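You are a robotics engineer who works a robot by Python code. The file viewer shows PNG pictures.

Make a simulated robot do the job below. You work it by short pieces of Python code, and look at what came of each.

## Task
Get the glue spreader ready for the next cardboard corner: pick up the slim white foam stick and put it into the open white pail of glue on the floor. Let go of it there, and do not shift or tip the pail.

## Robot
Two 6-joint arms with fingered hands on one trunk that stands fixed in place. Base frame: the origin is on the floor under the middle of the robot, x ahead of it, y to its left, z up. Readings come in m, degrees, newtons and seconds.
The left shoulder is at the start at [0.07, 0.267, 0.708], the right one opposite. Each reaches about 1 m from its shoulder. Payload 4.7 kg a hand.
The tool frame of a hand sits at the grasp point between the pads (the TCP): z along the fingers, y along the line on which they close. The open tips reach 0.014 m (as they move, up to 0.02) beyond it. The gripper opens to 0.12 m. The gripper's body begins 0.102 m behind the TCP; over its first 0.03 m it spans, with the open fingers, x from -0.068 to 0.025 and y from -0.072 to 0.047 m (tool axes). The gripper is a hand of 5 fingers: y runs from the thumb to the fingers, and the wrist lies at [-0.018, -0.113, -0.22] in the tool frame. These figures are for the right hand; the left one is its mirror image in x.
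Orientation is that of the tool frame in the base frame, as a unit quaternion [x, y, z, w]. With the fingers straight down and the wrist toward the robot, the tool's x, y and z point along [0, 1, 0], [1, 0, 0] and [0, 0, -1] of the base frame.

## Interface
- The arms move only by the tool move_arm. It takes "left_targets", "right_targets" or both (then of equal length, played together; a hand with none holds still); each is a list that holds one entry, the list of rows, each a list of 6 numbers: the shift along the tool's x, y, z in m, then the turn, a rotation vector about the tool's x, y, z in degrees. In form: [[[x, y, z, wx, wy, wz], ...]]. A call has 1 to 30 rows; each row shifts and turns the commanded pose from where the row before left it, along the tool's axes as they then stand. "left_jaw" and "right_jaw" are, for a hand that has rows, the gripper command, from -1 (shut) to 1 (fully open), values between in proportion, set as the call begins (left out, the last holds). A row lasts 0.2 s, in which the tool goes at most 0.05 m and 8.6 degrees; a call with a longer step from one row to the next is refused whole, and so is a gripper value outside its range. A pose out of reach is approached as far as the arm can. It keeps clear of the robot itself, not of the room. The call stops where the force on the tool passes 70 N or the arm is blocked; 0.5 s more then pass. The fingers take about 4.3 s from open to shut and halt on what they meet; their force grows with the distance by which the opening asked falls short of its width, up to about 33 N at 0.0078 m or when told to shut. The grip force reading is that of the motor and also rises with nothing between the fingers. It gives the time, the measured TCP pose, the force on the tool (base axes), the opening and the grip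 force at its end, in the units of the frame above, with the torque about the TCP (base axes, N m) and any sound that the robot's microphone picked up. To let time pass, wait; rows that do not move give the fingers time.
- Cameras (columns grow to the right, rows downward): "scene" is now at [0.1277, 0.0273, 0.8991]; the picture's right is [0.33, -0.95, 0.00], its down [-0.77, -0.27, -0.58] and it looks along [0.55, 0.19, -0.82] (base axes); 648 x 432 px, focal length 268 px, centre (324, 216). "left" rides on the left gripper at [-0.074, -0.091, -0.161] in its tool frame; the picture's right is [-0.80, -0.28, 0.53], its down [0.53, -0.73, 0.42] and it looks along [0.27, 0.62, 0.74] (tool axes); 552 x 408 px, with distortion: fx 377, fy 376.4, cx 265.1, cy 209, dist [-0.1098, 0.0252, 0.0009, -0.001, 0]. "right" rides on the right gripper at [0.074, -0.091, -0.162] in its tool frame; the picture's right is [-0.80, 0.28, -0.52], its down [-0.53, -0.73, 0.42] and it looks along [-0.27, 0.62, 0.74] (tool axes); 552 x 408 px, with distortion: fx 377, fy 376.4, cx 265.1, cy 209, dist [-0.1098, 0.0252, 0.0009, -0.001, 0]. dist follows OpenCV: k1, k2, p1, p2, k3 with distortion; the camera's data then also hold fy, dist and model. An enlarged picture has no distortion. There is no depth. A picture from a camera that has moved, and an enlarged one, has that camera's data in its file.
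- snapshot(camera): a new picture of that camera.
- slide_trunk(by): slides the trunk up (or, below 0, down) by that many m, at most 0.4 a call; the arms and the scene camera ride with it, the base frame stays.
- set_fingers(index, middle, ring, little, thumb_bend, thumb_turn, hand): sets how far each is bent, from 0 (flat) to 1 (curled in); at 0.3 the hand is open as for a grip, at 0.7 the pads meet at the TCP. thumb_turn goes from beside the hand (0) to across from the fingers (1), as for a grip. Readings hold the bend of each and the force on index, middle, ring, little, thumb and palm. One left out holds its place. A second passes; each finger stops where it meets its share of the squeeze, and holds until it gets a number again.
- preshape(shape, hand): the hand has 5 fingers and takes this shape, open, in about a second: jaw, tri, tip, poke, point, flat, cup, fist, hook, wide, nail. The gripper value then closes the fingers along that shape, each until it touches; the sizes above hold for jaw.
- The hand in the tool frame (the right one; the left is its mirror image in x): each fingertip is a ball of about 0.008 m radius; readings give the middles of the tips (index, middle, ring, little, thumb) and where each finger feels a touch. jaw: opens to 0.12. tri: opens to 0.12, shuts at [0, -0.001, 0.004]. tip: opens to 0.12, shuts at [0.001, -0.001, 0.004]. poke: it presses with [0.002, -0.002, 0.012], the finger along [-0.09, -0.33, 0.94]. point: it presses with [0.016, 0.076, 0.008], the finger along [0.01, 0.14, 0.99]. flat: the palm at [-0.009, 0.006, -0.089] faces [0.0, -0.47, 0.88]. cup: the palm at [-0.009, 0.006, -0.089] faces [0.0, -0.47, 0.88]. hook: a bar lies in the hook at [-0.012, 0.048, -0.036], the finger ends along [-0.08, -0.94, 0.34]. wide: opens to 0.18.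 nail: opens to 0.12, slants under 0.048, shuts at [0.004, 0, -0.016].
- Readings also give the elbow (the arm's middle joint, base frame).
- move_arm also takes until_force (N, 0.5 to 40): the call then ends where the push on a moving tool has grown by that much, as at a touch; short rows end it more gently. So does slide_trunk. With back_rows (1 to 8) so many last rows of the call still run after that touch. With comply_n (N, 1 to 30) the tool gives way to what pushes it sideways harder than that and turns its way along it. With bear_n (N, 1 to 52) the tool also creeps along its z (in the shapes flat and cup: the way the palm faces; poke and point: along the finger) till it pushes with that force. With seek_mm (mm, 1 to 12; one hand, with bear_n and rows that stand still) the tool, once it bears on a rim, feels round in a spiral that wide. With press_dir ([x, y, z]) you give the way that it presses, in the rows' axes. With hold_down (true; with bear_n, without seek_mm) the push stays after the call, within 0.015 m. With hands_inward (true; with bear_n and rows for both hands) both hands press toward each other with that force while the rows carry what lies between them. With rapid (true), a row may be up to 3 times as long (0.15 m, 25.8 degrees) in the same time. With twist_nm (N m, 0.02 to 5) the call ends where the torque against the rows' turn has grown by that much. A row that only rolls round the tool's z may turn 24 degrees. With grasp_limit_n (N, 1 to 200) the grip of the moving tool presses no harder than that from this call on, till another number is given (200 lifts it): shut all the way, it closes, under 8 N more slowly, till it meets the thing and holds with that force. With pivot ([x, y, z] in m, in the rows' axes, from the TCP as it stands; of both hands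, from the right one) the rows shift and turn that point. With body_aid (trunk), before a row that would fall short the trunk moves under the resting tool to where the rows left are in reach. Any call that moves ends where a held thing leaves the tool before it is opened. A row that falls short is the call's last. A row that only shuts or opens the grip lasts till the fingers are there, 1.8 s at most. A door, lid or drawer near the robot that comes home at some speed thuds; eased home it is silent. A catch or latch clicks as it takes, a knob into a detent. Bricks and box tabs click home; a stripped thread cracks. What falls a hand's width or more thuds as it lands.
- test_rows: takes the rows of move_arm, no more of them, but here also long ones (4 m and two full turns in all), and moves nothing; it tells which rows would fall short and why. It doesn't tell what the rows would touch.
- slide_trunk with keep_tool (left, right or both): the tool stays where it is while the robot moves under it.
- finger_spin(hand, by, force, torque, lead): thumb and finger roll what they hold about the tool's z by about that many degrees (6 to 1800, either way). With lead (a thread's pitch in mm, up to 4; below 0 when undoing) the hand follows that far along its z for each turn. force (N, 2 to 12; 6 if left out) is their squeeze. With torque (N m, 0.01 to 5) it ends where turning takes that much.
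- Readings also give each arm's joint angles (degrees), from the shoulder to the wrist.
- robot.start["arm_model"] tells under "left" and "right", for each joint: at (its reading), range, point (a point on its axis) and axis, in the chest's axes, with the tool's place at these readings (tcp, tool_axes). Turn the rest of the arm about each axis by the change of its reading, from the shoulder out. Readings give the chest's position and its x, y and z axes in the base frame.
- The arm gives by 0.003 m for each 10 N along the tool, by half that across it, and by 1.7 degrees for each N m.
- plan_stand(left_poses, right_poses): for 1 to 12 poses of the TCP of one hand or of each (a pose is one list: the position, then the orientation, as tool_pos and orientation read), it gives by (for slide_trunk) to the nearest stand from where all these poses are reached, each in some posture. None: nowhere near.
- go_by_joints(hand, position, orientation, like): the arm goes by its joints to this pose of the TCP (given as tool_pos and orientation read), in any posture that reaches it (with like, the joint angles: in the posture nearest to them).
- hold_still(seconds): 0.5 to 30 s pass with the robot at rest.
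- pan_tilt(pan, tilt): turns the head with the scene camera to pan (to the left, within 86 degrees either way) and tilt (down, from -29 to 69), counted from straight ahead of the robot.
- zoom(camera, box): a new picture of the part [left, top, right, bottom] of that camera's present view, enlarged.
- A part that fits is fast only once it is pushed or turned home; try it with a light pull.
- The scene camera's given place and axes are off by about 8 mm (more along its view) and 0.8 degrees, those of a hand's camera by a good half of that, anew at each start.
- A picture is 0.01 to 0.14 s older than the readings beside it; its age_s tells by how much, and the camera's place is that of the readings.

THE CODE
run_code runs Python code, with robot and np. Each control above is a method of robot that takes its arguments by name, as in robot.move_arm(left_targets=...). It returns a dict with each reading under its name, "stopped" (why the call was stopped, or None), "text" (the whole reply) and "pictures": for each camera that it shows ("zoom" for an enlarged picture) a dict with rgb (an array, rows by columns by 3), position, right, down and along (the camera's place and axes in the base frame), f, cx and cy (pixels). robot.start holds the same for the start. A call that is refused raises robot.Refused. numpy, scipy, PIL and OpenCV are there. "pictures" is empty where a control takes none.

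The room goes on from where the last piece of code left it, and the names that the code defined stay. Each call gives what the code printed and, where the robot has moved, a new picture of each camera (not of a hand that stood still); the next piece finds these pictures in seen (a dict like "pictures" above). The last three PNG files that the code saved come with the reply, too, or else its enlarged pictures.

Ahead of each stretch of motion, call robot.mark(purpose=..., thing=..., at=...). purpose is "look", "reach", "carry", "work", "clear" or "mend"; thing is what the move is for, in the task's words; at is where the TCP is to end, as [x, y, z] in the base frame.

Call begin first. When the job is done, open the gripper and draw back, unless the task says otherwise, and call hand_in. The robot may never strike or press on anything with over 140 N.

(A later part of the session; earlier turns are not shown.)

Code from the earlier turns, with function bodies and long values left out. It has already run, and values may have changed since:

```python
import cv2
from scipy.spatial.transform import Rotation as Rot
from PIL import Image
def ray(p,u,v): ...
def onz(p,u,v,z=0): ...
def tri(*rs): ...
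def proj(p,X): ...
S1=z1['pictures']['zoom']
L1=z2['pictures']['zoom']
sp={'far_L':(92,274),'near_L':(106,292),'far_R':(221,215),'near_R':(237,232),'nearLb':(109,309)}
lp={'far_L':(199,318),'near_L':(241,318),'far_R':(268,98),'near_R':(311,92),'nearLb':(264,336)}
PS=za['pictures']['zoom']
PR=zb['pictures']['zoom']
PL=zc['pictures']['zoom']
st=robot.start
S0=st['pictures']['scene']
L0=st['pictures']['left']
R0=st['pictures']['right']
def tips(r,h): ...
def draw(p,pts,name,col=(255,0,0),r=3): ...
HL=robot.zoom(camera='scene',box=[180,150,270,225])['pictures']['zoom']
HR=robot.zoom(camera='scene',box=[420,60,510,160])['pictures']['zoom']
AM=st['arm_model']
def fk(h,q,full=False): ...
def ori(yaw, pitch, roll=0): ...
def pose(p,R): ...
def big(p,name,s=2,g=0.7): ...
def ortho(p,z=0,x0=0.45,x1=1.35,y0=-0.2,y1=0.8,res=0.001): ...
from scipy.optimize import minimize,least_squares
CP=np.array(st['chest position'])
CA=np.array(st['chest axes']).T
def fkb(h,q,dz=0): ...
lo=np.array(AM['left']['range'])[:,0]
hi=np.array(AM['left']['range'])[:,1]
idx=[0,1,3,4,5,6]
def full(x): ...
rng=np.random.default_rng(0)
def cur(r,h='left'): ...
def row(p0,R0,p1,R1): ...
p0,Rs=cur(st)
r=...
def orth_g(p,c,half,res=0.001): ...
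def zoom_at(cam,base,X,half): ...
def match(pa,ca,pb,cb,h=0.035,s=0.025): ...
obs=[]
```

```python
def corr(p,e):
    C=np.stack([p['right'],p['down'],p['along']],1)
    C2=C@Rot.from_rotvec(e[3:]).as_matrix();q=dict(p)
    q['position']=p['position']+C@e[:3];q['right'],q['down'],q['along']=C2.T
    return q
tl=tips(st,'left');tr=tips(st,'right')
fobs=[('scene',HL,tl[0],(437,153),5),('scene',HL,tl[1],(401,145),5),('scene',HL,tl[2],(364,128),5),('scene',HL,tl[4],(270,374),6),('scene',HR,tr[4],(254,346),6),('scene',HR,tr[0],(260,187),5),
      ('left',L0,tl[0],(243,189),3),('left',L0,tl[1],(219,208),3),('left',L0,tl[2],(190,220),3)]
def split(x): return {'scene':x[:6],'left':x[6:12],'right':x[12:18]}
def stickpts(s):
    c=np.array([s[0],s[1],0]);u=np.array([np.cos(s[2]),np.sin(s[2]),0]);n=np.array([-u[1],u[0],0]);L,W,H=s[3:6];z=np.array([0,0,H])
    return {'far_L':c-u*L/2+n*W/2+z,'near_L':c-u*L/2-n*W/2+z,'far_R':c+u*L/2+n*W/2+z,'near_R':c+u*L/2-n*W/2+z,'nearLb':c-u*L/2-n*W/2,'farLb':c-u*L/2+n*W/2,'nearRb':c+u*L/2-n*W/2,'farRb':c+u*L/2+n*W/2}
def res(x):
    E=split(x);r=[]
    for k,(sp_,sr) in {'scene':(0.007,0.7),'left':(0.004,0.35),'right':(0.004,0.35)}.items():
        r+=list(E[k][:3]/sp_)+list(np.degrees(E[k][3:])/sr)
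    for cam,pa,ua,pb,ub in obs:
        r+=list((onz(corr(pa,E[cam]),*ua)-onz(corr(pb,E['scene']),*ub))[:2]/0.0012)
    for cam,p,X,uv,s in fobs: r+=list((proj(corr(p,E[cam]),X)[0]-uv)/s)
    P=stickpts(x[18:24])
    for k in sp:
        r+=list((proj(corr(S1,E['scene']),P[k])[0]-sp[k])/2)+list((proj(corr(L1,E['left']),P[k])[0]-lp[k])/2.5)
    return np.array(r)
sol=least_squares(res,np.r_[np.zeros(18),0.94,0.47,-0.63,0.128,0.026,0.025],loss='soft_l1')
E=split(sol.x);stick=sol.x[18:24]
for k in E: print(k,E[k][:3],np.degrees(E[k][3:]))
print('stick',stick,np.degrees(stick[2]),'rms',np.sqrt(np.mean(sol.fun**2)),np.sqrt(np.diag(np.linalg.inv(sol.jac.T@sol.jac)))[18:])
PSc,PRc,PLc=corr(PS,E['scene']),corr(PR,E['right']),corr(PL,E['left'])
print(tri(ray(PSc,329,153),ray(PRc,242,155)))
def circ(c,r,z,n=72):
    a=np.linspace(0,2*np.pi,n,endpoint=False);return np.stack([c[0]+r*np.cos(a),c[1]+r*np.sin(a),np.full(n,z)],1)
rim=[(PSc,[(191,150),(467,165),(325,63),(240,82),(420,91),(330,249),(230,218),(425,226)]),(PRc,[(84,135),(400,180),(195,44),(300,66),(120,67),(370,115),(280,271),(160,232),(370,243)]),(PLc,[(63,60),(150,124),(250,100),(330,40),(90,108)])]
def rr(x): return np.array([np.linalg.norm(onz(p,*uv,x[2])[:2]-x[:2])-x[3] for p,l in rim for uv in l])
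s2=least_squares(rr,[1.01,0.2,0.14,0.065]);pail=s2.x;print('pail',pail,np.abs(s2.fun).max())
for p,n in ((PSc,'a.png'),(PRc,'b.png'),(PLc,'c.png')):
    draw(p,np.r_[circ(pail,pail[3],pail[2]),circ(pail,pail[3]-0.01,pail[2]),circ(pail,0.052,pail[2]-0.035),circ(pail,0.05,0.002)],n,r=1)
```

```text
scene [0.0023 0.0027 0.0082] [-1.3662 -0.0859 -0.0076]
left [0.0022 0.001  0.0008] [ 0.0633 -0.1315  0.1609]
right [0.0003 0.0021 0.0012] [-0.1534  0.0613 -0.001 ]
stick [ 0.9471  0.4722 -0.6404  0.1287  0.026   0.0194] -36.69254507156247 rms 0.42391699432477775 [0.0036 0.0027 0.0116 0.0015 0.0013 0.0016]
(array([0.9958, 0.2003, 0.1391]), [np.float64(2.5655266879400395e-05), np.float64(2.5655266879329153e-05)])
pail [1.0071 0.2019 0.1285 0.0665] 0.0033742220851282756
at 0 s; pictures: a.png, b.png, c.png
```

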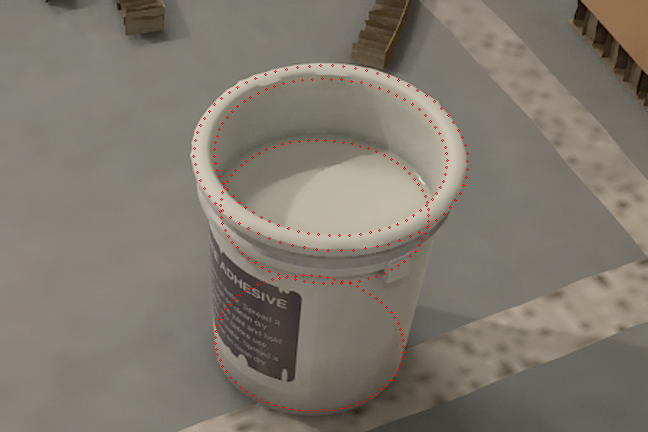

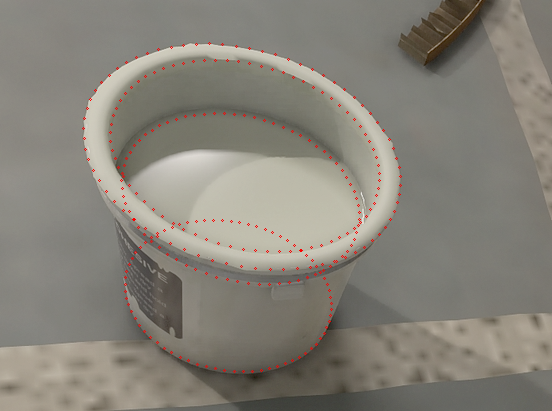

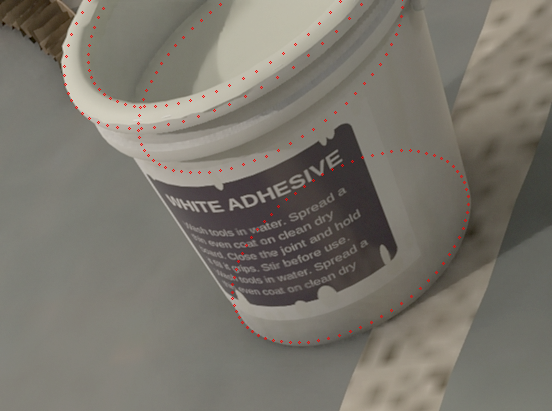

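```python
OFF=np.array(st['left_tool_pos'])-fkb('left',st['left_joint angles'])[0]
def ik(p,R,q0,dz):
    def f(x):
        P,T,_=fkb('left',full(x),dz)
        return np.r_[P+OFF-p,0.5*Rot.from_matrix(T@R.T).as_rotvec()]
    s=least_squares(f,np.clip(np.array(q0)[idx],lo[idx]+.01,hi[idx]-.01),bounds=(np.where(np.array(idx)==3,9.5,lo[idx]),hi[idx]))
    return full(s.x),np.linalg.norm(s.fun)
W_T=fk('left',AM['left']['at'])[1].T@(np.array(AM['left']['point'][5])-AM['left']['tcp']);print('wrist in tool',W_T)
def grasp(stick,a,pitch,dyaw=0,zc=0.011,roll=0):
    u=np.array([np.cos(stick[2]),np.sin(stick[2]),0]);c=np.array([stick[0],stick[1],zc])-u*(stick[3]/2-a)
    th=stick[2]+np.radians(dyaw);v=np.array([np.cos(th),np.sin(th),0]);y=np.array([-v[1],v[0],0])
    z=v*np.sin(np.radians(pitch))+np.array([0,0,-1])*np.cos(np.radians(pitch))
    R=Rot.from_rotvec(v*np.radians(roll)).as_matrix()@np.stack([np.cross(y,z),y,z],1)
    return c-R@np.array([-0.001,-0.001,0.008]),R
qg0=np.array([45,20,0,25,0,-10,-30.])
for a in (0.014,0.018,0.022):
  for dyaw in (0,-6):
    for pitch in (25,30,35,40,45):
        p,R=grasp(stick,a,pitch,dyaw);q,e=ik(p,R,qg0,-0.184)
        print(a,dyaw,pitch,p,q.round(0),round(e,4))
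```

```text
wrist in tool [ 0.0178 -0.1134 -0.2204]
0.014 0 25 [0.9039 0.5056 0.0178] [ 56.  26.   0.  10.  10. -27.  55.] 0.0079
0.014 0 30 [0.9034 0.506  0.0174] [ 55.  26.   0.  10.  18. -23.  51.] 0.0039
0.014 0 35 [0.903  0.5063 0.017 ] [ 54.  27.   0.  10.  28. -19.  44.] 0.0015
0.014 0 40 [0.9026 0.5066 0.0165] [ 52.  27.   0.  10.  43. -16.  34.] 0.0007
0.014 0 45 [0.9022 0.5069 0.0159] [ 51.  27.   0.  10.  63. -13.  17.] 0.0015
0.014 -6 25 [0.9042 0.5059 0.0178] [ 56.  27.   0.  10.  22. -26.  40.] 0.0114
0.014 -6 30 [0.9038 0.5063 0.0174] [ 55.  27.   0.  10.  32. -23.  34.] 0.009
0.014 -6 35 [0.9034 0.5066 0.017 ] [ 53.  28.   0.  10.  45. -21.  25.] 0.0082
0.014 -6 40 [0.903  0.507  0.0165] [ 52.  28.   0.  10.  60. -19.  14.] 0.0087
0.014 -6 45 [0.9027 0.5073 0.0159] [ 50.  29.   0.  10.  77. -18.   0.] 0.0108
0.018 0 25 [0.9071 0.5032 0.0178] [ 57.  25.   0.  10.  10. -27.  56.] 0.01
0.018 0 30 [0.9066 0.5036 0.0174] [ 55.  26.   0.  10.  17. -23.  52.] 0.0059
0.018 0 35 [0.9062 0.5039 0.017 ] [ 54.  26.   0.  10.  27. -19.  45.] 0.0034
0.018 0 40 [0.9058 0.5042 0.0165] [ 52.  27.   0.  10.  41. -15.  35.] 0.0025
0.018 0 45 [0.9054 0.5045 0.0159] [ 51.  27.   0.  10.  61. -13.  19.] 0.0033
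0.018 -6 25 [0.9074 0.5035 0.0178] [ 56.  26.   0.  10.  21. -26.  41.] 0.0134
0.018 -6 30 [0.907  0.5039 0.0174] [ 55.  27.   0.  10.  31. -23.  35.] 0.011
0.018 -6 35 [0.9066 0.5043 0.017 ] [ 53.  28.   0.  10.  44. -20.  26.] 0.01
0.018 -6 40 [0.9062 0.5046 0.0165] [ 52.  28.   0.  10.  59. -18.  14.] 0.0105
0.018 -6 45 [0.9059 0.5049 0.0159] [ 51.  28.   0.  10.  76. -18.   1.] 0.0125
0.022 0 25 [0.9103 0.5008 0.0178] [ 57.  25.   0.  10.   9. -27.  56.] 0.012
0.022 0 30 [0.9098 0.5012 0.0174] [ 55.  26.   0.  10.  17. -23.  52.] 0.0079
0.022 0 35 [0.9094 0.5015 0.017 ] [ 54.  26.   0.  10.  27. -19.  46.] 0.0053
0.022 0 40 [0.909  0.5018 0.0165] [ 53.  26.   0.  10.  40. -15.  36.] 0.0044
0.022 0 45 [0.9086 0.5021 0.0159] [ 51.  27.   0.  10.  60. -13.  20.] 0.0051
0.022 -6 25 [0.9106 0.5011 0.0178] [ 56.  26.   0.  10.  21. -26.  42.] 0.0154
0.022 -6 30 [0.9102 0.5015 0.0174] [ 55.  27.   0.  10.  31. -23.  35.] 0.0129
0.022 -6 35 [0.9098 0.5019 0.017 ] [ 54.  27.   0.  10.  43. -20.  27.] 0.0118
0.022 -6 40 [0.9095 0.5022 0.0165] [ 52.  28.   0.  10.  58. -18.  15.] 0.0123
0.022 -6 45 [0.9091 0.5025 0.0159] [ 51.  28.   0.  10.  75. -17.   2.] 0.0142
at 0 s; pictures: none, as the robot has not moved
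```

```python
def grasp2(stick,a,pitch,dyaw,off,zc=0.011,roll=0):
    p,R=grasp(stick,a,pitch,dyaw,zc,roll);y=R[:,1].copy();y[2]=0
    return p-off*y,R
for dyaw,off in ((5,0.006),(8,0.008),(10,0.01),(12,0.014)):
    for pitch in (35,40,44):
        p,R=grasp2(stick,0.02,pitch,dyaw,off);q,e=ik(p,R,[50,25,0,20,20,-25,40],-0.184)
        print(dyaw,off,pitch,p,q.round(0),round(e,4))
def pailpose(c,incl,head,pitch,spin):
    # c: pinch point; the stick points down at incl, leaning toward heading head; spin about the stick
    sT=np.array([-np.cos(np.radians(pitch)),0,np.sin(np.radians(pitch))]);yT=np.array([0,1.,0])
    h=np.array([np.cos(np.radians(head)),np.sin(np.radians(head)),0]);s=h*np.cos(np.radians(incl))-np.array([0,0,1])*np.sin(np.radians(incl))
    y=h*np.sin(np.radians(incl))+np.array([0,0,1])*np.cos(np.radians(incl));y=Rot.from_rotvec(-s*np.radians(spin)).apply(y)
    R=np.stack([s,y,np.cross(s,y)],1)@np.stack([sT,yT,np.cross(sT,yT)],1).T
    return np.array(c)-R@np.array([-0.001,-0.001,0.008]),R
for incl in (90,80,70):
  for spin in (-30,-45,-60,-75):
    for z in (0.27,0.15):
        p,R=pailpose([0.995,0.203,z],incl,-4,40,spin);q,e=ik(p,R,[60,10,0,30,0,-30,-60],-0.184)
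        print(incl,spin,z,q.round(0),round(e,4),'wrist',(p+R@W_T).round(2))
```

```text
5 0.006 35 [0.9043 0.4972 0.017 ] [ 50.  25.   0.  21.   9. -26.  67.] 0.0
5 0.006 40 [0.9039 0.4975 0.0165] [ 53.  25.   0.  10.  21. -14.  58.] 0.0056
5 0.006 44 [0.9035 0.4977 0.0161] [ 45.  25.   0.  24.  18. -18.  64.] 0.0
8 0.008 35 [0.9034 0.4951 0.017 ] [ 48.  24.   0.  25.   2. -29.  76.] 0.0
8 0.008 40 [0.903  0.4954 0.0165] [ 46.  24.   0.  27.   5. -25.  76.] 0.0
8 0.008 44 [0.9026 0.4955 0.0161] [ 44.  24.   0.  28.   7. -21.  77.] 0.0
10 0.01 35 [0.9026 0.493  0.017 ] [ 48.  23.   0.  26.  -2. -31.  80.] 0.0
10 0.01 40 [0.9022 0.4933 0.0165] [ 45.  24.   0.  29.   0. -27.  82.] 0.0
10 0.01 44 [0.9019 0.4934 0.0161] [ 52.  24.   0.  10.   3. -11.  81.] 0.0123
12 0.014 35 [0.9012 0.4891 0.017 ] [ 47.  23.   0.  29.  -5. -33.  85.] 0.0
12 0.014 40 [0.9007 0.4893 0.0165] [ 44.  23.   0.  32.  -4. -30.  87.] 0.0
12 0.014 44 [0.9004 0.4895 0.0161] [ 42.  23.   0.  33.  -4. -26.  89.] 0.0
90 -30 0.27 [ 70.   4.   0.  35. -17. -49. -28.] 0.0 wrist [0.81 0.13 0.43]
90 -30 0.15 [ 72.   3.   0.  10. -32. -28. -10.] 0.0084 wrist [0.81 0.13 0.31]
90 -45 0.27 [ 64.   8.   0.  46.   3. -49. -52.] 0.0 wrist [0.8  0.18 0.43]
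90 -45 0.15 [ 63.   6.   0.  28.   0. -30. -50.] 0.0 wrist [0.8  0.18 0.31]
90 -60 0.27 [ 62.  12.   0.  47.  26. -50. -74.] 0.0 wrist [0.8  0.23 0.43]
90 -60 0.15 [ 61.  10.   0.  31.  32. -33. -85.] 0.0 wrist [0.8  0.23 0.31]
90 -75 0.27 [ 65.  16.   0.  40.  48. -52. -99.] 0.0 wrist [0.81 0.28 0.43]
90 -75 0.15 [  69.   13.    0.   10.   69.  -36. -129.] 0.0003 wrist [0.81 0.28 0.31]
80 -30 0.27 [ 62.   3.   0.  46. -25. -44. -23.] 0.0 wrist [0.79 0.13 0.4 ]
80 -30 0.15 [ 64.   1.   0.  22. -46. -26.   2.] 0.0 wrist [0.79 0.13 0.28]
80 -45 0.27 [ 58.   7.   0.  54.  -2. -41. -49.] 0.0 wrist [0.77 0.18 0.39]
80 -45 0.15 [ 56.   5.   0.  37.  -8. -22. -44.] 0.0 wrist [0.77 0.18 0.27]
80 -60 0.27 [ 56.  11.   0.  55.  25. -41. -76.] 0.0 wrist [0.77 0.23 0.39]
80 -60 0.15 [ 54.   9.   0.  39.  35. -24. -91.] 0.0 wrist [0.77 0.23 0.27]
80 -75 0.27 [  58.   15.    0.   50.   50.  -45. -103.] 0.0 wrist [0.79 0.28 0.4 ]
80 -75 0.15 [  57.   13.    0.   30.   68.  -33. -128.] 0.0 wrist [0.79 0.28 0.28]
70 -30 0.27 [ 57.   2.   0.  50. -36. -36. -14.] 0.0 wrist [0.77 0.13 0.36]
70 -30 0.15 [ 59.   0.   0.  27. -71. -23.  25.] 0.0 wrist [0.77 0.13 0.24]
70 -45 0.27 [ 53.   5.   0.  57.  -8. -30. -45.] 0.0 wrist [0.76 0.18 0.35]
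70 -45 0.15 [ 52.   4.   0.  38. -29. -11. -25.] 0.0 wrist [0.76 0.18 0.23]
70 -60 0.27 [ 51.  10.   0.  58.  27. -30. -81.] 0.0 wrist [0.76 0.24 0.35]
70 -60 0.15 [  50.    8.    0.   40.   55.  -14. -113.] 0.0 wrist [0.76 0.24 0.23]
70 -75 0.27 [  53.   14.    0.   54.   56.  -36. -113.] 0.0 wrist [0.77 0.29 0.36]
70 -75 0.15 [  53.   12.    0.   33.   86.  -27. -149.] 0.0 wrist [0.77 0.29 0.24]
at 0 s; pictures: none, as the robot has not moved
```

```python
def rows_from(path,p,R):
    out=[]
    for p1,R1 in path:
        out.append(row(p,R,p1,R1));p,R=np.array(p1),R1
    return out
def ease(n):
    t=np.arange(1,n+1)/n;return 0.35*t+0.65*(0.5-0.5*np.cos(np.pi*t))
def lin(p,R,p1,R1,n):
    w=Rot.from_matrix(R.T@R1).as_rotvec()
    return [(p+(p1-p)*s,R@Rot.from_rotvec(w*s).as_matrix()) for s in ease(n)]
def show(path,q,dz):
    for p,R in path:
        q=q.copy();q[3]=max(q[3],25);q,e=ik(p,R,q,dz);P,T,pts=fkb('left',q,dz);print(p.round(3),q.round(0),round(e,4),'elbow',pts[3].round(2))
def mx(rows):
    a=np.array(rows);return np.linalg.norm(a[:,:3],axis=1).max(),np.linalg.norm(a[:,3:],axis=1).max()
pg,Rg=grasp2(stick,0.02,38,8,0.008)
ppre=pg+np.array([-0.02,0.004,0.06])
phigh=ppre+[0,0,0.184]
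path=lin(p0,Rs,phigh,Rg,15);rowsA=rows_from(path,p0,Rs);print(mx(rowsA))
show(path,np.array(st['left_joint angles']),0)
print(robot.test_rows(left_targets=[rowsA])['text'])
```

```text
(np.float64(0.039432039335353795), np.float64(6.4921624259469635))
[0.482 0.409 0.338] [  1.  46.   0. 134.  35. -88.  33.] 0.0 elbow [0.11 0.57 0.41]
[0.5   0.413 0.335] [  3.  45.   0. 131.  34. -87.  34.] 0.0 elbow [0.12 0.57 0.41]
[0.524 0.418 0.33 ] [  4.  44.   0. 128.  33. -85.  35.] 0.0 elbow [0.13 0.56 0.4 ]
[0.552 0.425 0.325] [  6.  42.   0. 123.  31. -83.  37.] 0.0 elbow [0.14 0.55 0.4 ]
[0.585 0.432 0.318] [  8.  40.   0. 118.  29. -80.  40.] 0.0 elbow [0.16 0.54 0.39]
[0.62  0.44  0.312] [ 11.  39.   0. 112.  26. -77.  43.] 0.0 elbow [0.18 0.53 0.39]
[0.657 0.448 0.304] [ 14.  37.   0. 106.  24. -73.  46.] 0.0 elbow [0.2  0.52 0.38]
[0.695 0.457 0.297] [ 17.  35.   0.  99.  21. -70.  50.] 0.0 elbow [0.22 0.5  0.38]
[0.732 0.465 0.29 ] [ 20.  33.   0.  92.  18. -66.  54.] 0.0 elbow [0.25 0.49 0.38]
[0.768 0.473 0.283] [ 24.  31.   0.  84.  16. -62.  59.] 0.0 elbow [0.27 0.47 0.39]
[0.8   0.481 0.277] [ 27.  30.   0.  77.  13. -58.  63.] 0.0 elbow [0.3  0.46 0.4 ]
[0.828 0.487 0.271] [ 31.  29.   0.  70.  11. -54.  67.] 0.0 elbow [0.32 0.45 0.41]
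[0.852 0.492 0.267] [ 34.  28.   0.  63.   9. -50.  71.] 0.0 elbow [0.34 0.44 0.42]
[0.871 0.496 0.263] [ 37.  27.   0.  57.   7. -47.  74.] 0.0 elbow [0.36 0.43 0.43]
[0.883 0.499 0.261] [ 39.  27.   0.  52.   6. -44.  76.] 0.0 elbow [0.37 0.43 0.44]
every row is in reach
left fingertips at the last pose, as now bent (base frame): [[0.923, 0.554, 0.263], [0.91, 0.562, 0.25], [0.894, 0.571, 0.242], [0.868, 0.583, 0.248], [0.852, 0.437, 0.26]]
at 0 s; pictures: scene
```

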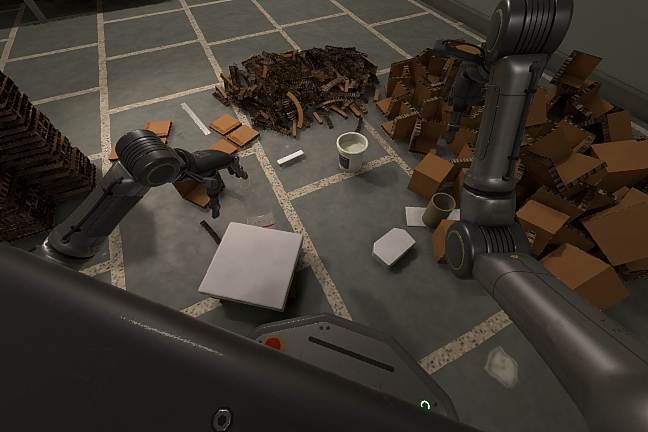

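```python
robot.mark(purpose='reach',thing='slim white foam stick',at=[float(v) for v in pg])
r=robot.preshape(shape='tip',hand='left')
pc,Rc=cur(r)
r=robot.move_arm(left_targets=[rows_from(lin(pc,Rc,phigh,Rg,15),pc,Rc)],left_jaw=0.1)
print(r['text']);rA=r
```

```text
t: 5.6
left_tool_pos: [0.8841, 0.4975, 0.2627]
left_orientation: [0.235, 0.916, -0.082, 0.315]
left_force: [0.7, -0.2, 0.3]
left_moment: [-0.02, 0.03, 0.02]
left_opening: 0.0667
left_grasp_force: 0.0
left_shape: tip
left_bend: [0.47, 0.93, 0.95, 0.96, 0.46, 1.0]
left_finger forces: [0.0, 0.0, 0.0, 0.0, 0.0, 0.1]
left_fingertips: [[-0.0005, 0.042, 0.005], [0.011, -0.0046, -0.0569], [0.03, -0.0089, -0.0643], [0.0433, -0.0104, -0.0725], [0.0008, -0.0419, 0.0041]]
left_joint angles: [38.6, 27.2, 0.0, 52.6, 6.6, -44.9, 76.4]
left_elbow: [0.3709, 0.4279, 0.4419]
right_tool_pos: [0.7148, -0.078, 0.5108]
right_orientation: [0.707, 0.707, -0.001, 0.0]
right_force: [0.6, 0.1, 0.1]
right_moment: [0.02, 0.02, -0.02]
right_opening: 0.1193
right_grasp_force: 0.2
right_shape: jaw
right_bend: [0.3, 0.3, 0.3, 0.3, 0.3, 0.97]
right_finger forces: [0.0, 0.1, 0.0, 0.0, 0.1, 0.1]
right_fingertips: [[0.0069, 0.0673, 0.0035], [-0.0134, 0.0678, 0.0049], [-0.0336, 0.0681, -0.0003], [-0.051, 0.0662, -0.022], [0.0, -0.0699, 0.0033]]
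right_joint angles: [53.3, -5.6, 0.0, 100.4, -9.4, -114.7, 12.4]
right_elbow: [0.4248, -0.1673, 0.4643]
left joints allow a turn about the tool's z of: [30.0, -50.0]
trunk travel left (down, up): [-0.184, 0.756]
chest position: [0.0038, 0.0008, 0.7078]
chest axes: [[1.0, 0.0, -0.0051], [0.0, 1.0, -0.0016], [0.0051, 0.0016, 1.0]]
head pan, tilt: [19.0, 54.4]
at 6 s; pictures: scene, left
```

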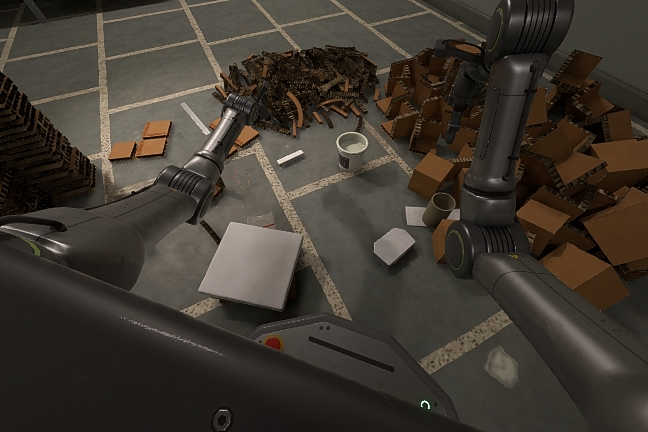

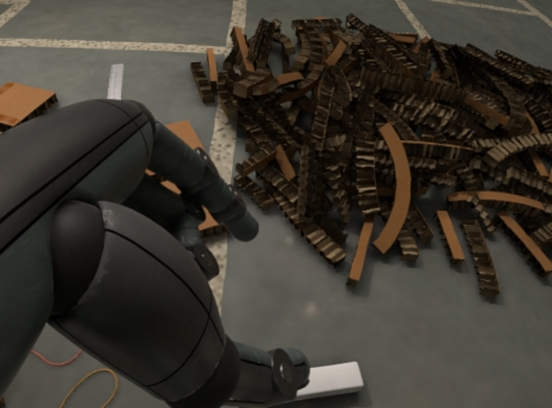

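```python
LA=seen['left'];SA=seen['scene']
LAz=robot.zoom(camera='left',box=[270,335,390,408])['pictures']['zoom']
S0c,L0c=corr(S0,E['scene']),corr(L0,E['left'])
b1=tri(ray(S0c,303,235),ray(L0c,490,215));b2=tri(ray(S0c,231,222),ray(L0c,297,354));print(b1,b2)
if max(b1[0][2],b2[0][2])<0.15:
    r=robot.slide_trunk(by=-0.184);print(r['text']);rB=r
```

```text
(array([0.5436, 0.2457, 0.0901]), [np.float64(1.3491342144274396e-05), np.float64(1.3491342144413944e-05)]) (array([0.5107, 0.5071, 0.0889]), [np.float64(0.0008500584408607754), np.float64(0.000850058440860761)])
t: 8.3
left_tool_pos: [0.8832, 0.4982, 0.0808]
left_orientation: [0.235, 0.916, -0.082, 0.316]
left_force: [-0.1, 0.1, 0.4]
left_moment: [0.01, 0.02, -0.04]
left_opening: 0.0667
left_grasp_force: 0.2
left_shape: tip
left_bend: [0.47, 0.93, 0.95, 0.96, 0.46, 1.0]
left_finger forces: [0.0, 0.0, 0.0, 0.0, 0.0, 0.1]
left_fingertips: [[-0.0005, 0.042, 0.005], [0.011, -0.0046, -0.0569], [0.03, -0.0089, -0.0643], [0.0433, -0.0104, -0.0725], [0.0008, -0.0419, 0.0041]]
left_joint angles: [38.7, 27.2, 0.0, 52.6, 6.5, -44.9, 76.4]
left_elbow: [0.3721, 0.4299, 0.2554]
right_tool_pos: [0.7153, -0.0766, 0.3289]
right_orientation: [0.707, 0.707, 0.0, 0.0]
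right_force: [0.4, 0.4, 0.3]
right_moment: [-0.01, 0.02, -0.02]
right_opening: 0.1193
right_grasp_force: 0.1
right_shape: jaw
right_bend: [0.3, 0.3, 0.3, 0.3, 0.3, 0.97]
right_finger forces: [0.1, 0.0, 0.1, 0.0, 0.0, 0.1]
right_fingertips: [[0.0069, 0.0673, 0.0035], [-0.0134, 0.0678, 0.0049], [-0.0336, 0.0681, -0.0003], [-0.051, 0.0662, -0.022], [0.0, -0.0699, 0.0033]]
right_joint angles: [53.5, -5.6, 0.0, 100.1, -9.3, -114.5, 12.5]
right_elbow: [0.4226, -0.1691, 0.2847]
trunk travel left (down, up): [0.0, 0.94]
chest position: [0.0023, 0.0013, 0.524]
chest axes: [[1.0, 0.0, -0.005], [0.0, 1.0, -0.0015], [0.005, 0.0015, 1.0]]
head pan, tilt: [19.0, 54.4]
at 8 s; pictures: scene, right, left, 083_zoom.png
```

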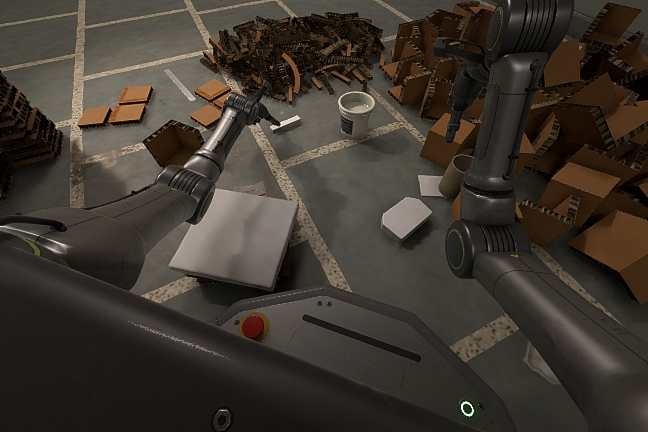

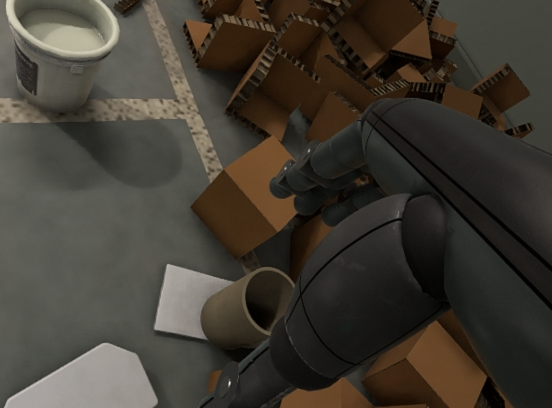

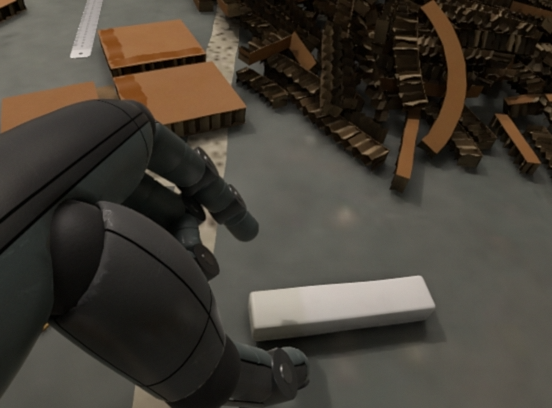

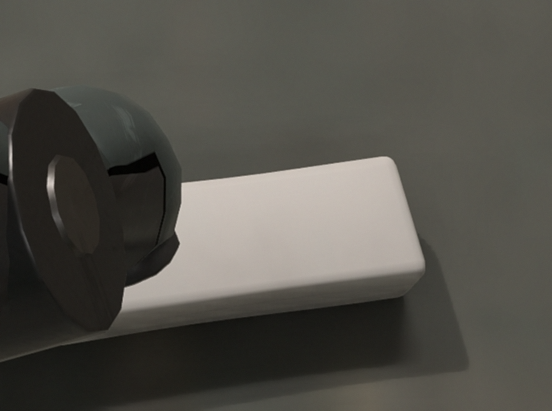

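```python
LB=seen['left'];SB=seen['scene'];RB=seen['right']
LBz=robot.zoom(camera='left',box=[235,240,455,380])['pictures']['zoom']
SBz=robot.zoom(camera='scene',box=[235,85,325,150])['pictures']['zoom']
P=stickpts(stick)
draw(corr(LBz,E['left']),np.array(list(P.values())),'a.png');draw(corr(SBz,E['scene']),np.r_[np.array(list(P.values())),tips(rB,'left')],'b.png');draw(corr(LAz,E['left']),np.array(list(P.values())),'c.png')
for k in P: print(k,proj(corr(LBz,E['left']),P[k])[0].round(0),proj(corr(LAz,E['left']),P[k])[0].round(0))
```

```text
far_L [ 45. 154.] [-121.  223.]
near_L [ 57. 240.] [-109.  341.]
far_R [458. 116.] [391. 156.]
near_R [496. 193.] [425. 266.]
nearLb [ 52. 269.] [-112.  363.]
farLb [ 41. 186.] [-124.  248.]
nearRb [469. 222.] [403. 290.]
farRb [434. 147.] [371. 183.]
at 8 s; pictures: a.png, b.png, c.png
```

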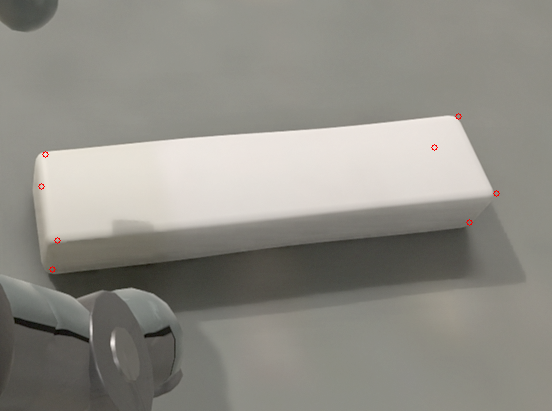

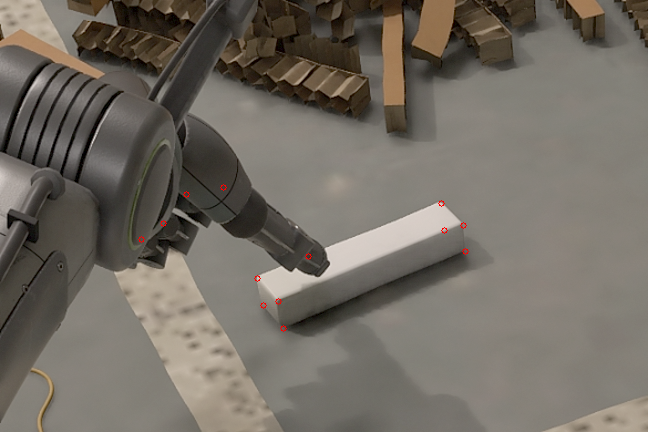

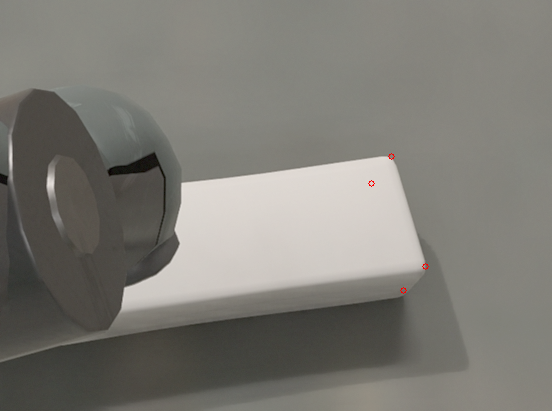

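```python
pg,Rg=grasp2(stick,0.019,38,8,0.008,zc=0.012)
pg=pg+Rg@np.array([-0.001,-0.001,0.008])-Rg@np.array([0,0,0.0045])
pc,Rc=cur(rB)
print(fkb('left',rB['left_joint angles'],-0.184)[0]+OFF,pc)
pm=pg+[0,0,0.035]
def bez(ps,s):
    ps=[np.array(p,float) for p in ps]
    while len(ps)>1: ps=[a+(b-a)*s for a,b in zip(ps[:-1],ps[1:])]
    return ps[0]
def curve(ps,R,R1,n):
    w=Rot.from_matrix(R.T@R1).as_rotvec()
    return [(bez(ps,s),R@Rot.from_rotvec(w*s).as_matrix()) for s in ease(n)]
path=curve([pc,pm,pg],Rc,Rg,8);rowsC=rows_from(path,pc,Rc)
show(path,np.array(rB['left_joint angles']),-0.184)
print(pg,robot.test_rows(left_targets=[rowsC])['text'])
```

```text
[0.8838 0.4996 0.0819] [0.8832 0.4982 0.0808]
[0.886 0.498 0.077] [ 39.  27.   0.  51.   6. -44.  76.] 0.0 elbow [0.38 0.42 0.26]
[0.89  0.497 0.07 ] [ 40.  26.   0.  48.   6. -42.  76.] 0.0 elbow [0.38 0.42 0.26]
[0.895 0.496 0.06 ] [ 41.  26.   0.  44.   5. -40.  76.] 0.0 elbow [0.39 0.41 0.27]
[0.899 0.495 0.049] [ 43.  25.   0.  40.   5. -37.  76.] 0.0 elbow [0.4  0.41 0.27]
[0.902 0.494 0.038] [ 44.  25.   0.  36.   4. -33.  76.] 0.0 elbow [0.4  0.4  0.28]
[0.904 0.494 0.028] [ 45.  24.   0.  31.   4. -30.  76.] 0.0 elbow [0.41 0.4  0.28]
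[0.904 0.494 0.02 ] [ 46.  24.   0.  28.   4. -28.  76.] 0.0 elbow [0.41 0.39 0.29]
[0.904 0.494 0.016] [ 47.  24.   0.  25.   4. -26.  76.] 0.0 elbow [0.42 0.39 0.29]
[0.9044 0.4936 0.0155] every row is in reach
left fingertips at the last pose, as now bent (base frame): [[0.928, 0.529, 0.009], [0.866, 0.511, 0.051], [0.846, 0.517, 0.046], [0.832, 0.523, 0.044], [0.888, 0.456, 0.01]]
at 8 s; pictures: scene
```

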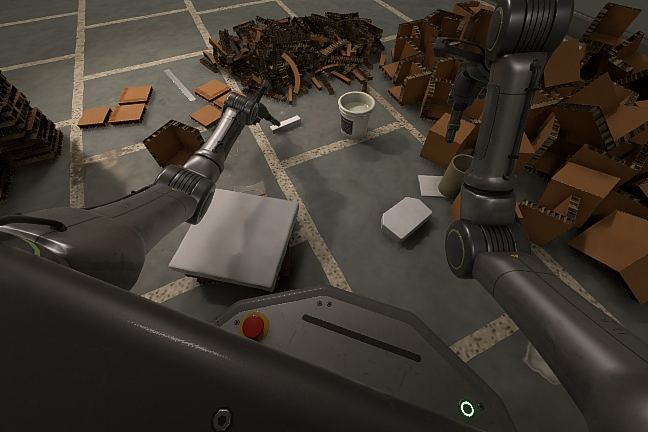

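```python
pg2=pg+[0,0,0.0005]
robot.mark(purpose='reach',thing='slim white foam stick',at=[float(v) for v in pg2])
rowsC=rows_from(curve([pc,pm,pg2],Rc,Rg,8),pc,Rc)
r=robot.move_arm(left_targets=[rowsC],until_force=4);rC=r
def brief(r):
    print('stopped',r['stopped']);print('\n'.join(l for l in r['text'].split('\n') if not l.startswith('right')))
brief(r);print(tips(r,'left'))
```

```text
stopped None
t: 12.5
left_tool_pos: [0.9045, 0.4941, 0.0134]
left_orientation: [0.231, 0.918, -0.078, 0.313]
left_force: [0.7, 0.9, 0.3]
left_moment: [-0.02, 0.0, -0.02]
left_opening: 0.0654
left_grasp_force: 0.1
left_shape: tip
left_bend: [0.47, 0.93, 0.95, 0.96, 0.48, 1.0]
left_finger forces: [0.0, 0.0, 0.0, 0.0, 0.5, 0.0]
left_fingertips: [[-0.0005, 0.042, 0.005], [0.011, -0.0046, -0.0569], [0.03, -0.0089, -0.0643], [0.0433, -0.0104, -0.0725], [-0.0003, -0.0418, 0.0027]]
left_touch: [-, -, -, -, [0.0057, -0.0455, 0.0132]]
left_joint angles: [46.9, 24.1, 0.0, 26.0, 2.4, -26.6, 77.5]
left_elbow: [0.4172, 0.3902, 0.2906]
left joints allow a turn about the tool's z of: [10.0, -10.0]
trunk travel left (down, up): [0.0, 0.94]
chest position: [0.0024, 0.0013, 0.524]
chest axes: [[1.0, 0.0, -0.0051], [0.0, 1.0, -0.0015], [0.0051, 0.0015, 1.0]]
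head pan, tilt: [19.0, 54.4]
[[0.9274 0.5295 0.0098]
 [0.864  0.5105 0.0517]
 [0.8447 0.516  0.046 ]
 [0.8303 0.522  0.0444]
 [0.8864 0.4564 0.0114]]
at 12 s; pictures: scene, left
```

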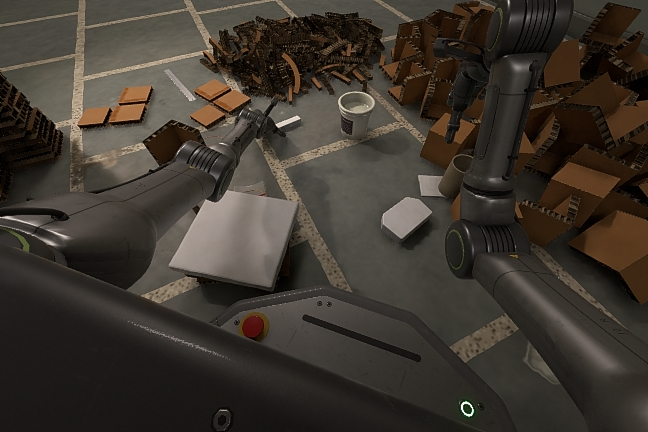

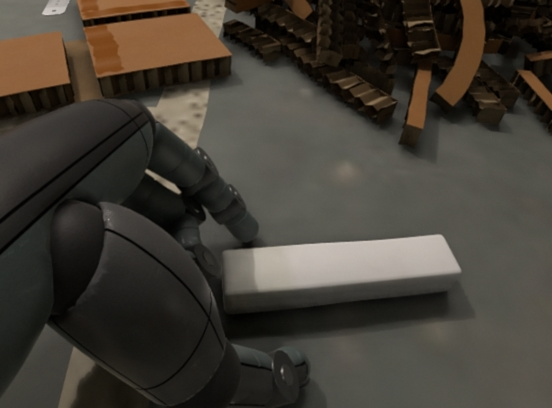

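```python
pc,Rc=cur(rC)
robot.mark(purpose='reach',thing='slim white foam stick',at=[float(v) for v in pc+[0,0,0.0025]])
rows=[row(pc,Rc,pc+[0,0,0.0025],Rc)]+[[0.]*6]*9
r=robot.move_arm(left_targets=[rows],left_jaw=-1,grasp_limit_n=8);rD=r
brief(r);print(tips(r,'left'))
```

```text
stopped None
t: 15.2
left_tool_pos: [0.906, 0.4944, 0.0156]
left_orientation: [0.232, 0.917, -0.079, 0.314]
left_force: [0.2, 0.6, -0.1]
left_mean force: [-0.01, -0.27, 0.05]
left_moment: [-0.02, 0.01, -0.02]
left_opening: 0.0236
left_grasp_force: 8.4
left_shape: tip
left_bend: [0.64, 0.98, 0.99, 1.0, 0.59, 1.0]
left_finger forces: [7.4, 0.0, 0.0, 0.0, 7.6, 0.1]
left_fingertips: [[-0.0006, 0.0165, 0.0048], [0.0098, -0.0027, -0.066], [0.029, -0.0073, -0.0718], [0.0435, -0.0093, -0.0812], [0.0, -0.0252, 0.0029]]
left_touch: [[-0.0006, 0.0102, 0.0046], -, -, -, [-0.0013, -0.0186, 0.0039]]
left_joint angles: [47.0, 24.1, 0.0, 25.9, 2.6, -26.6, 77.3]
left_elbow: [0.4192, 0.3909, 0.2912]
left joints allow a turn about the tool's z of: [10.0, -10.0]
trunk travel left (down, up): [0.0, 0.94]
chest position: [0.0024, 0.0012, 0.524]
chest axes: [[1.0, 0.0, -0.0052], [0.0, 1.0, -0.0014], [0.0052, 0.0014, 1.0]]
head pan, tilt: [19.0, 54.4]
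[[0.9168 0.5073 0.0122]
 [0.8623 0.5149 0.0617]
 [0.8436 0.5198 0.0546]
 [0.8275 0.5262 0.0531]
 [0.8956 0.4714 0.0133]]
at 15 s; pictures: scene, left
```

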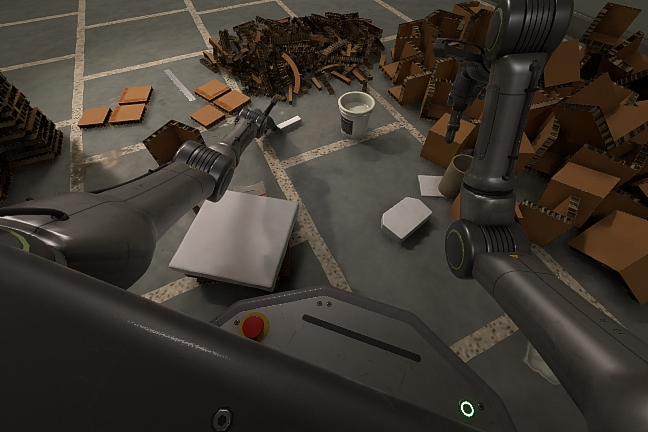

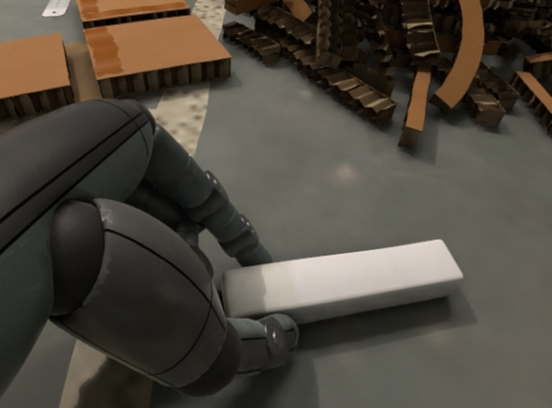

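```python
LD=seen['left'];LDc=corr(LD,E['left'])
LDz=robot.zoom(camera='left',box=[205,200,485,380])['pictures']['zoom']
px={'far_L':(224,269),'near_L':(228,303),'far_R':(443,238),'near_R':(465,277)}
def f(x):
    P=stickpts(np.r_[x,0.1287,0.026,0.022]);return np.concatenate([proj(LDc,P[k])[0]-px[k] for k in px])
s=least_squares(f,stick[:3]);stick2=np.r_[s.x,0.1287,0.026,0.022];print(stick2,np.degrees(s.x[2]),s.fun.round(1))
pc,Rc=cur(rD)
P=stickpts(stick2);ST={k:Rc.T@(v-pc) for k,v in P.items()}
endT=np.mean([ST[k] for k in ('far_R','near_R','nearRb','farRb')],0);topT=np.mean([ST[k] for k in ('far_L','near_L','nearLb','farLb')],0)
sT=(endT-topT)/np.linalg.norm(endT-topT);print(topT,endT,sT)
def pailpose(e,incl,head,spin):
    # e: where the stick's lower end goes
    yT=np.array([0,1.,0]);yT=yT-sT*(yT@sT);yT/=np.linalg.norm(yT)
    h=np.array([np.cos(np.radians(head)),np.sin(np.radians(head)),0]);s=h*np.cos(np.radians(incl))-np.array([0,0,1])*np.sin(np.radians(incl))
    y=h*np.sin(np.radians(incl))+np.array([0,0,1])*np.cos(np.radians(incl));y=Rot.from_rotvec(-s*np.radians(spin)).apply(y)
    R=np.stack([s,y,np.cross(s,y)],1)@np.stack([sT,yT,np.cross(sT,yT)],1).T
    return np.array(e)-R@endT,R
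pa,Ra=pailpose([1.007,0.202,0.165],82,-4,-55)
path=curve([pc,pc+[-0.01,0,0.15],pa+[-0.07,0.17,0.02],pa],Rc,Ra,24)
w=Rot.from_matrix(Rc.T@Ra).as_rotvec();print(np.degrees(np.linalg.norm(w)))
n=24;t=np.clip((np.arange(1,n+1)-2)/(n-2),0,1);sr=0.35*t+0.65*(0.5-0.5*np.cos(np.pi*t))
path=[(p,Rc@Rot.from_rotvec(w*s).as_matrix()) for (p,_),s in zip(path,sr)]
rowsE=rows_from(path,pc,Rc);print(mx(rowsE))
show(path,np.array(rD['left_joint angles']),-0.184)
print(np.array([p+R@endT for p,R in path]).round(3))
print(robot.test_rows(left_targets=[rowsE])['text'])
draw(corr(LDz,E['left']),np.array(list(P.values())),'a.png')
draw(corr(RB,E['right']),np.r_[circ(pail,pail[3],pail[2]),circ(pail,0.05,0.002)],'b.png',r=1)
```

```text
[ 0.9424  0.4677 -0.6071  0.1287  0.026   0.022 ] -34.78488650908373 [-0.5 -6.2  1.   5.2  0.   1.  -0.7 -0.5]
[ 0.018   0.001  -0.0082] [-0.083  -0.0134  0.0702] [-0.7854 -0.1116  0.6089]
134.69462178514905
(np.float64(0.02488491921372068), np.float64(8.372808060526879))
[0.906 0.494 0.023] [ 46.  24.   0.  28.   3. -28.  77.] 0.0 elbow [0.42 0.39 0.29]
[0.905 0.494 0.034] [ 45.  25.   0.  32.   3. -32.  77.] 0.0 elbow [0.41 0.4  0.28]
[0.904 0.493 0.046] [ 44.  25.   0.  37.   3. -34.  75.] 0.0 elbow [0.4  0.4  0.28]
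[0.904 0.491 0.061] [ 43.  25.   0.  42.   2. -37.  73.] 0.0 elbow [0.4  0.41 0.27]
[0.904 0.487 0.077] [ 42.  25.   0.  47.   1. -39.  70.] 0.0 elbow [0.39 0.41 0.26]
[0.904 0.482 0.095] [ 41.  25.   0.  51.   1. -40.  66.] 0.0 elbow [0.39 0.41 0.26]
[0.904 0.476 0.114] [ 40.  25.   0.  55.  -0. -42.  61.] 0.0 elbow [0.38 0.41 0.26]
[0.906 0.467 0.133] [ 40.  25.   0.  59.  -1. -43.  55.] 0.0 elbow [0.38 0.41 0.25]
[0.907 0.456 0.153] [ 40.  25.   0.  62.  -1. -44.  49.] 0.0 elbow [0.38 0.41 0.25]
[0.91  0.443 0.172] [ 40.  24.   0.  65.  -1. -44.  41.] 0.0 elbow [0.38 0.41 0.25]
[0.913 0.428 0.191] [ 40.  24.   0.  67.  -1. -44.  33.] 0.0 elbow [0.38 0.4  0.25]
[0.917 0.411 0.208] [ 41.  23.   0.  69.  -0. -43.  25.] 0.0 elbow [0.39 0.39 0.25]
[0.922 0.392 0.224] [ 41.  22.   0.  71.   1. -43.  16.] 0.0 elbow [0.39 0.38 0.25]
[0.928 0.372 0.237] [ 42.  20.   0.  71.   2. -42.   6.] 0.0 elbow [0.4  0.37 0.26]
[0.934 0.351 0.249] [ 43.  19.   0.  71.   4. -41.  -3.] 0.0 elbow [0.4  0.36 0.26]
[0.941 0.33  0.258] [ 45.  18.   0.  71.   6. -41. -13.] 0.0 elbow [0.41 0.35 0.26]
[0.948 0.308 0.265] [ 46.  17.   0.  70.   8. -40. -22.] 0.0 elbow [0.41 0.34 0.27]
[0.955 0.288 0.27 ] [ 47.  15.   0.  69.  10. -39. -31.] 0.0 elbow [0.42 0.33 0.27]
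[0.962 0.268 0.273] [ 49.  14.   0.  67.  12. -39. -40.] 0.0 elbow [0.43 0.32 0.28]
[0.969 0.25  0.275] [ 50.  13.   0.  65.  14. -38. -47.] 0.0 elbow [0.43 0.31 0.28]
[0.975 0.234 0.275] [ 51.  12.   0.  63.  16. -38. -54.] 0.0 elbow [0.44 0.3  0.29]
[0.98  0.22  0.275] [ 52.  11.   0.  61.  18. -37. -60.] 0.0 elbow [0.44 0.29 0.29]
[0.985 0.208 0.274] [ 53.  10.   0.  59.  19. -37. -64.] 0.0 elbow [0.45 0.28 0.3 ]
[0.989 0.2   0.273] [ 54.  10.   0.  57.  20. -36. -68.] 0.0 elbow [0.45 0.28 0.3 ]
[[0.995 0.431 0.019]
 [0.994 0.43  0.029]
 [0.992 0.427 0.039]
 [0.989 0.422 0.051]
 [0.986 0.416 0.063]
 [0.982 0.408 0.076]
 [0.978 0.399 0.089]
 [0.974 0.388 0.102]
 [0.97  0.375 0.114]
 [0.967 0.362 0.125]
 [0.964 0.348 0.135]
 [0.962 0.334 0.144]
 [0.961 0.32  0.151]
 [0.961 0.306 0.157]
 [0.963 0.292 0.161]
 [0.966 0.279 0.164]
 [0.97  0.266 0.167]
 [0.975 0.254 0.168]
 [0.981 0.242 0.168]
 [0.987 0.232 0.168]
 [0.993 0.222 0.168]
 [0.998 0.214 0.167]
 [1.003 0.207 0.166]
 [1.007 0.202 0.165]]
every row is in reach
left fingertips at the last pose, as now bent (base frame): [[0.998, 0.185, 0.273], [0.937, 0.183, 0.314], [0.935, 0.191, 0.334], [0.934, 0.195, 0.349], [0.977, 0.221, 0.267]]
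at 15 s; pictures: scene, a.png, b.png
```

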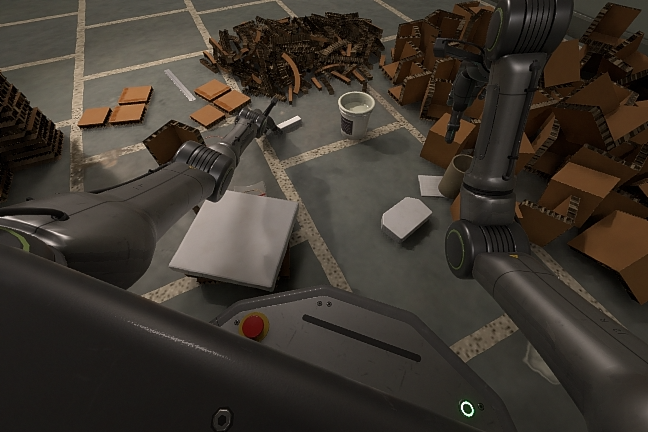

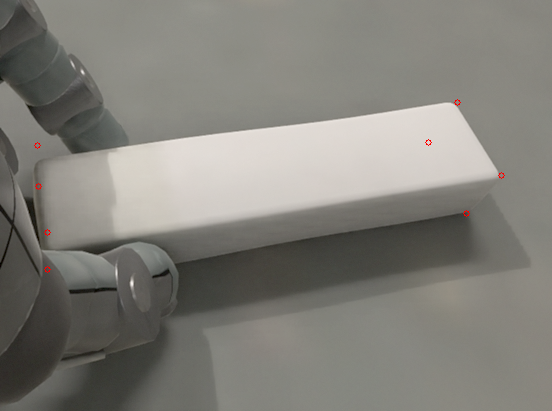

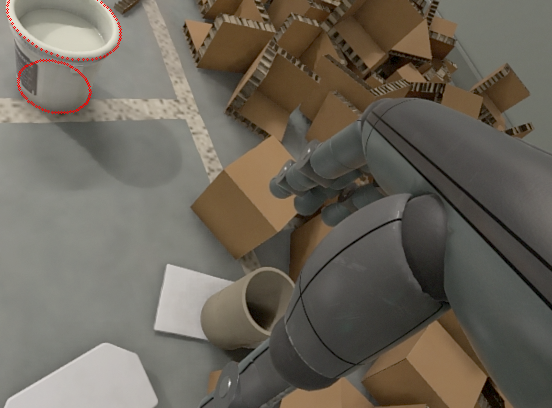

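```python
LDzc=corr(LDz,E['left'])
px={'far_L':(38,158),'near_L':(50,250),'far_R':(455,101),'near_R':(501,175),'nearRb':(468,213)}
def f(x):
    P=stickpts(np.r_[x,0.1287,0.026,0.022]);return np.concatenate([proj(LDzc,P[k])[0]-px[k] for k in px])
s=least_squares(f,stick[:3]);stick2=np.r_[s.x,0.1287,0.026,0.022]
P=stickpts(stick2);ST={k:Rc.T@(v-pc) for k,v in P.items()}
endT=np.mean([ST[k] for k in ('far_R','near_R','nearRb','farRb')],0);topT=np.mean([ST[k] for k in ('far_L','near_L','nearLb','farLb')],0)
sT=(endT-topT)/np.linalg.norm(endT-topT);print(topT,endT,sT)
pa,Ra=pailpose([1.007,0.202,0.165],82,-4,-55)
n=25
path=curve([pc,pc+[-0.01,0,0.16],pa+[-0.07,0.17,0.03],pa],Rc,Ra,n)
w=Rot.from_matrix(Rc.T@Ra).as_rotvec()
t=np.clip((np.arange(1,n+1)-2)/(n-2),0,1);sr=0.35*t+0.65*(0.5-0.5*np.cos(np.pi*t))
path=[(p,Rc@Rot.from_rotvec(w*s).as_matrix()) for (p,_),s in zip(path,sr)]
rowsE=rows_from(path,pc,Rc);print(mx(rowsE))
tt=robot.test_rows(left_targets=[rowsE])['text'];print(tt)
if tt.startswith('every'):
    robot.mark(purpose='carry',thing='slim white foam stick',at=[float(v) for v in pa])
    r=robot.move_arm(left_targets=[rowsE]);rE=r;brief(r)
```

```text
[ 0.0184 -0.0036 -0.0085] [-0.083  -0.0134  0.0701] [-0.788  -0.0758  0.611 ]
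(np.float64(0.024057242442652206), np.float64(8.096895093526209))
every row is in reach
left fingertips at the last pose, as now bent (base frame): [[1.0, 0.182, 0.273], [0.94, 0.178, 0.315], [0.938, 0.186, 0.335], [0.937, 0.19, 0.35], [0.979, 0.218, 0.268]]
stopped None
t: 21.3
left_tool_pos: [0.99, 0.1959, 0.2765]
left_orientation: [0.828, 0.26, 0.492, -0.063]
left_force: [-0.8, 0.4, 0.1]
left_moment: [0.02, -0.02, -0.04]
left_opening: 0.0245
left_grasp_force: 7.9
left_shape: tip
left_bend: [0.64, 1.0, 1.0, 1.0, 0.59, 1.0]
left_finger forces: [7.8, 0.0, 0.0, 0.0, 7.7, 0.0]
left_fingertips: [[-0.0006, 0.0165, 0.0048], [0.0098, -0.0018, -0.0702], [0.0296, -0.0047, -0.0774], [0.0444, -0.0059, -0.0843], [0.0, -0.0252, 0.0029]]
left_touch: [[0.0004, 0.0108, 0.004], -, -, -, [-0.0005, -0.0175, 0.0028]]
left_joint angles: [54.9, 9.5, 0.0, 57.2, 17.7, -37.9, -67.4]
left_elbow: [0.4522, 0.2742, 0.3094]
left joints allow a turn about the tool's z of: [60.0, -30.0]
trunk travel left (down, up): [0.0, 0.94]
chest position: [0.0026, 0.0008, 0.524]
chest axes: [[1.0, 0.0, -0.0055], [0.0, 1.0, -0.0005], [0.0055, 0.0005, 1.0]]
head pan, tilt: [19.0, 54.4]
at 21 s; pictures: scene, left
```

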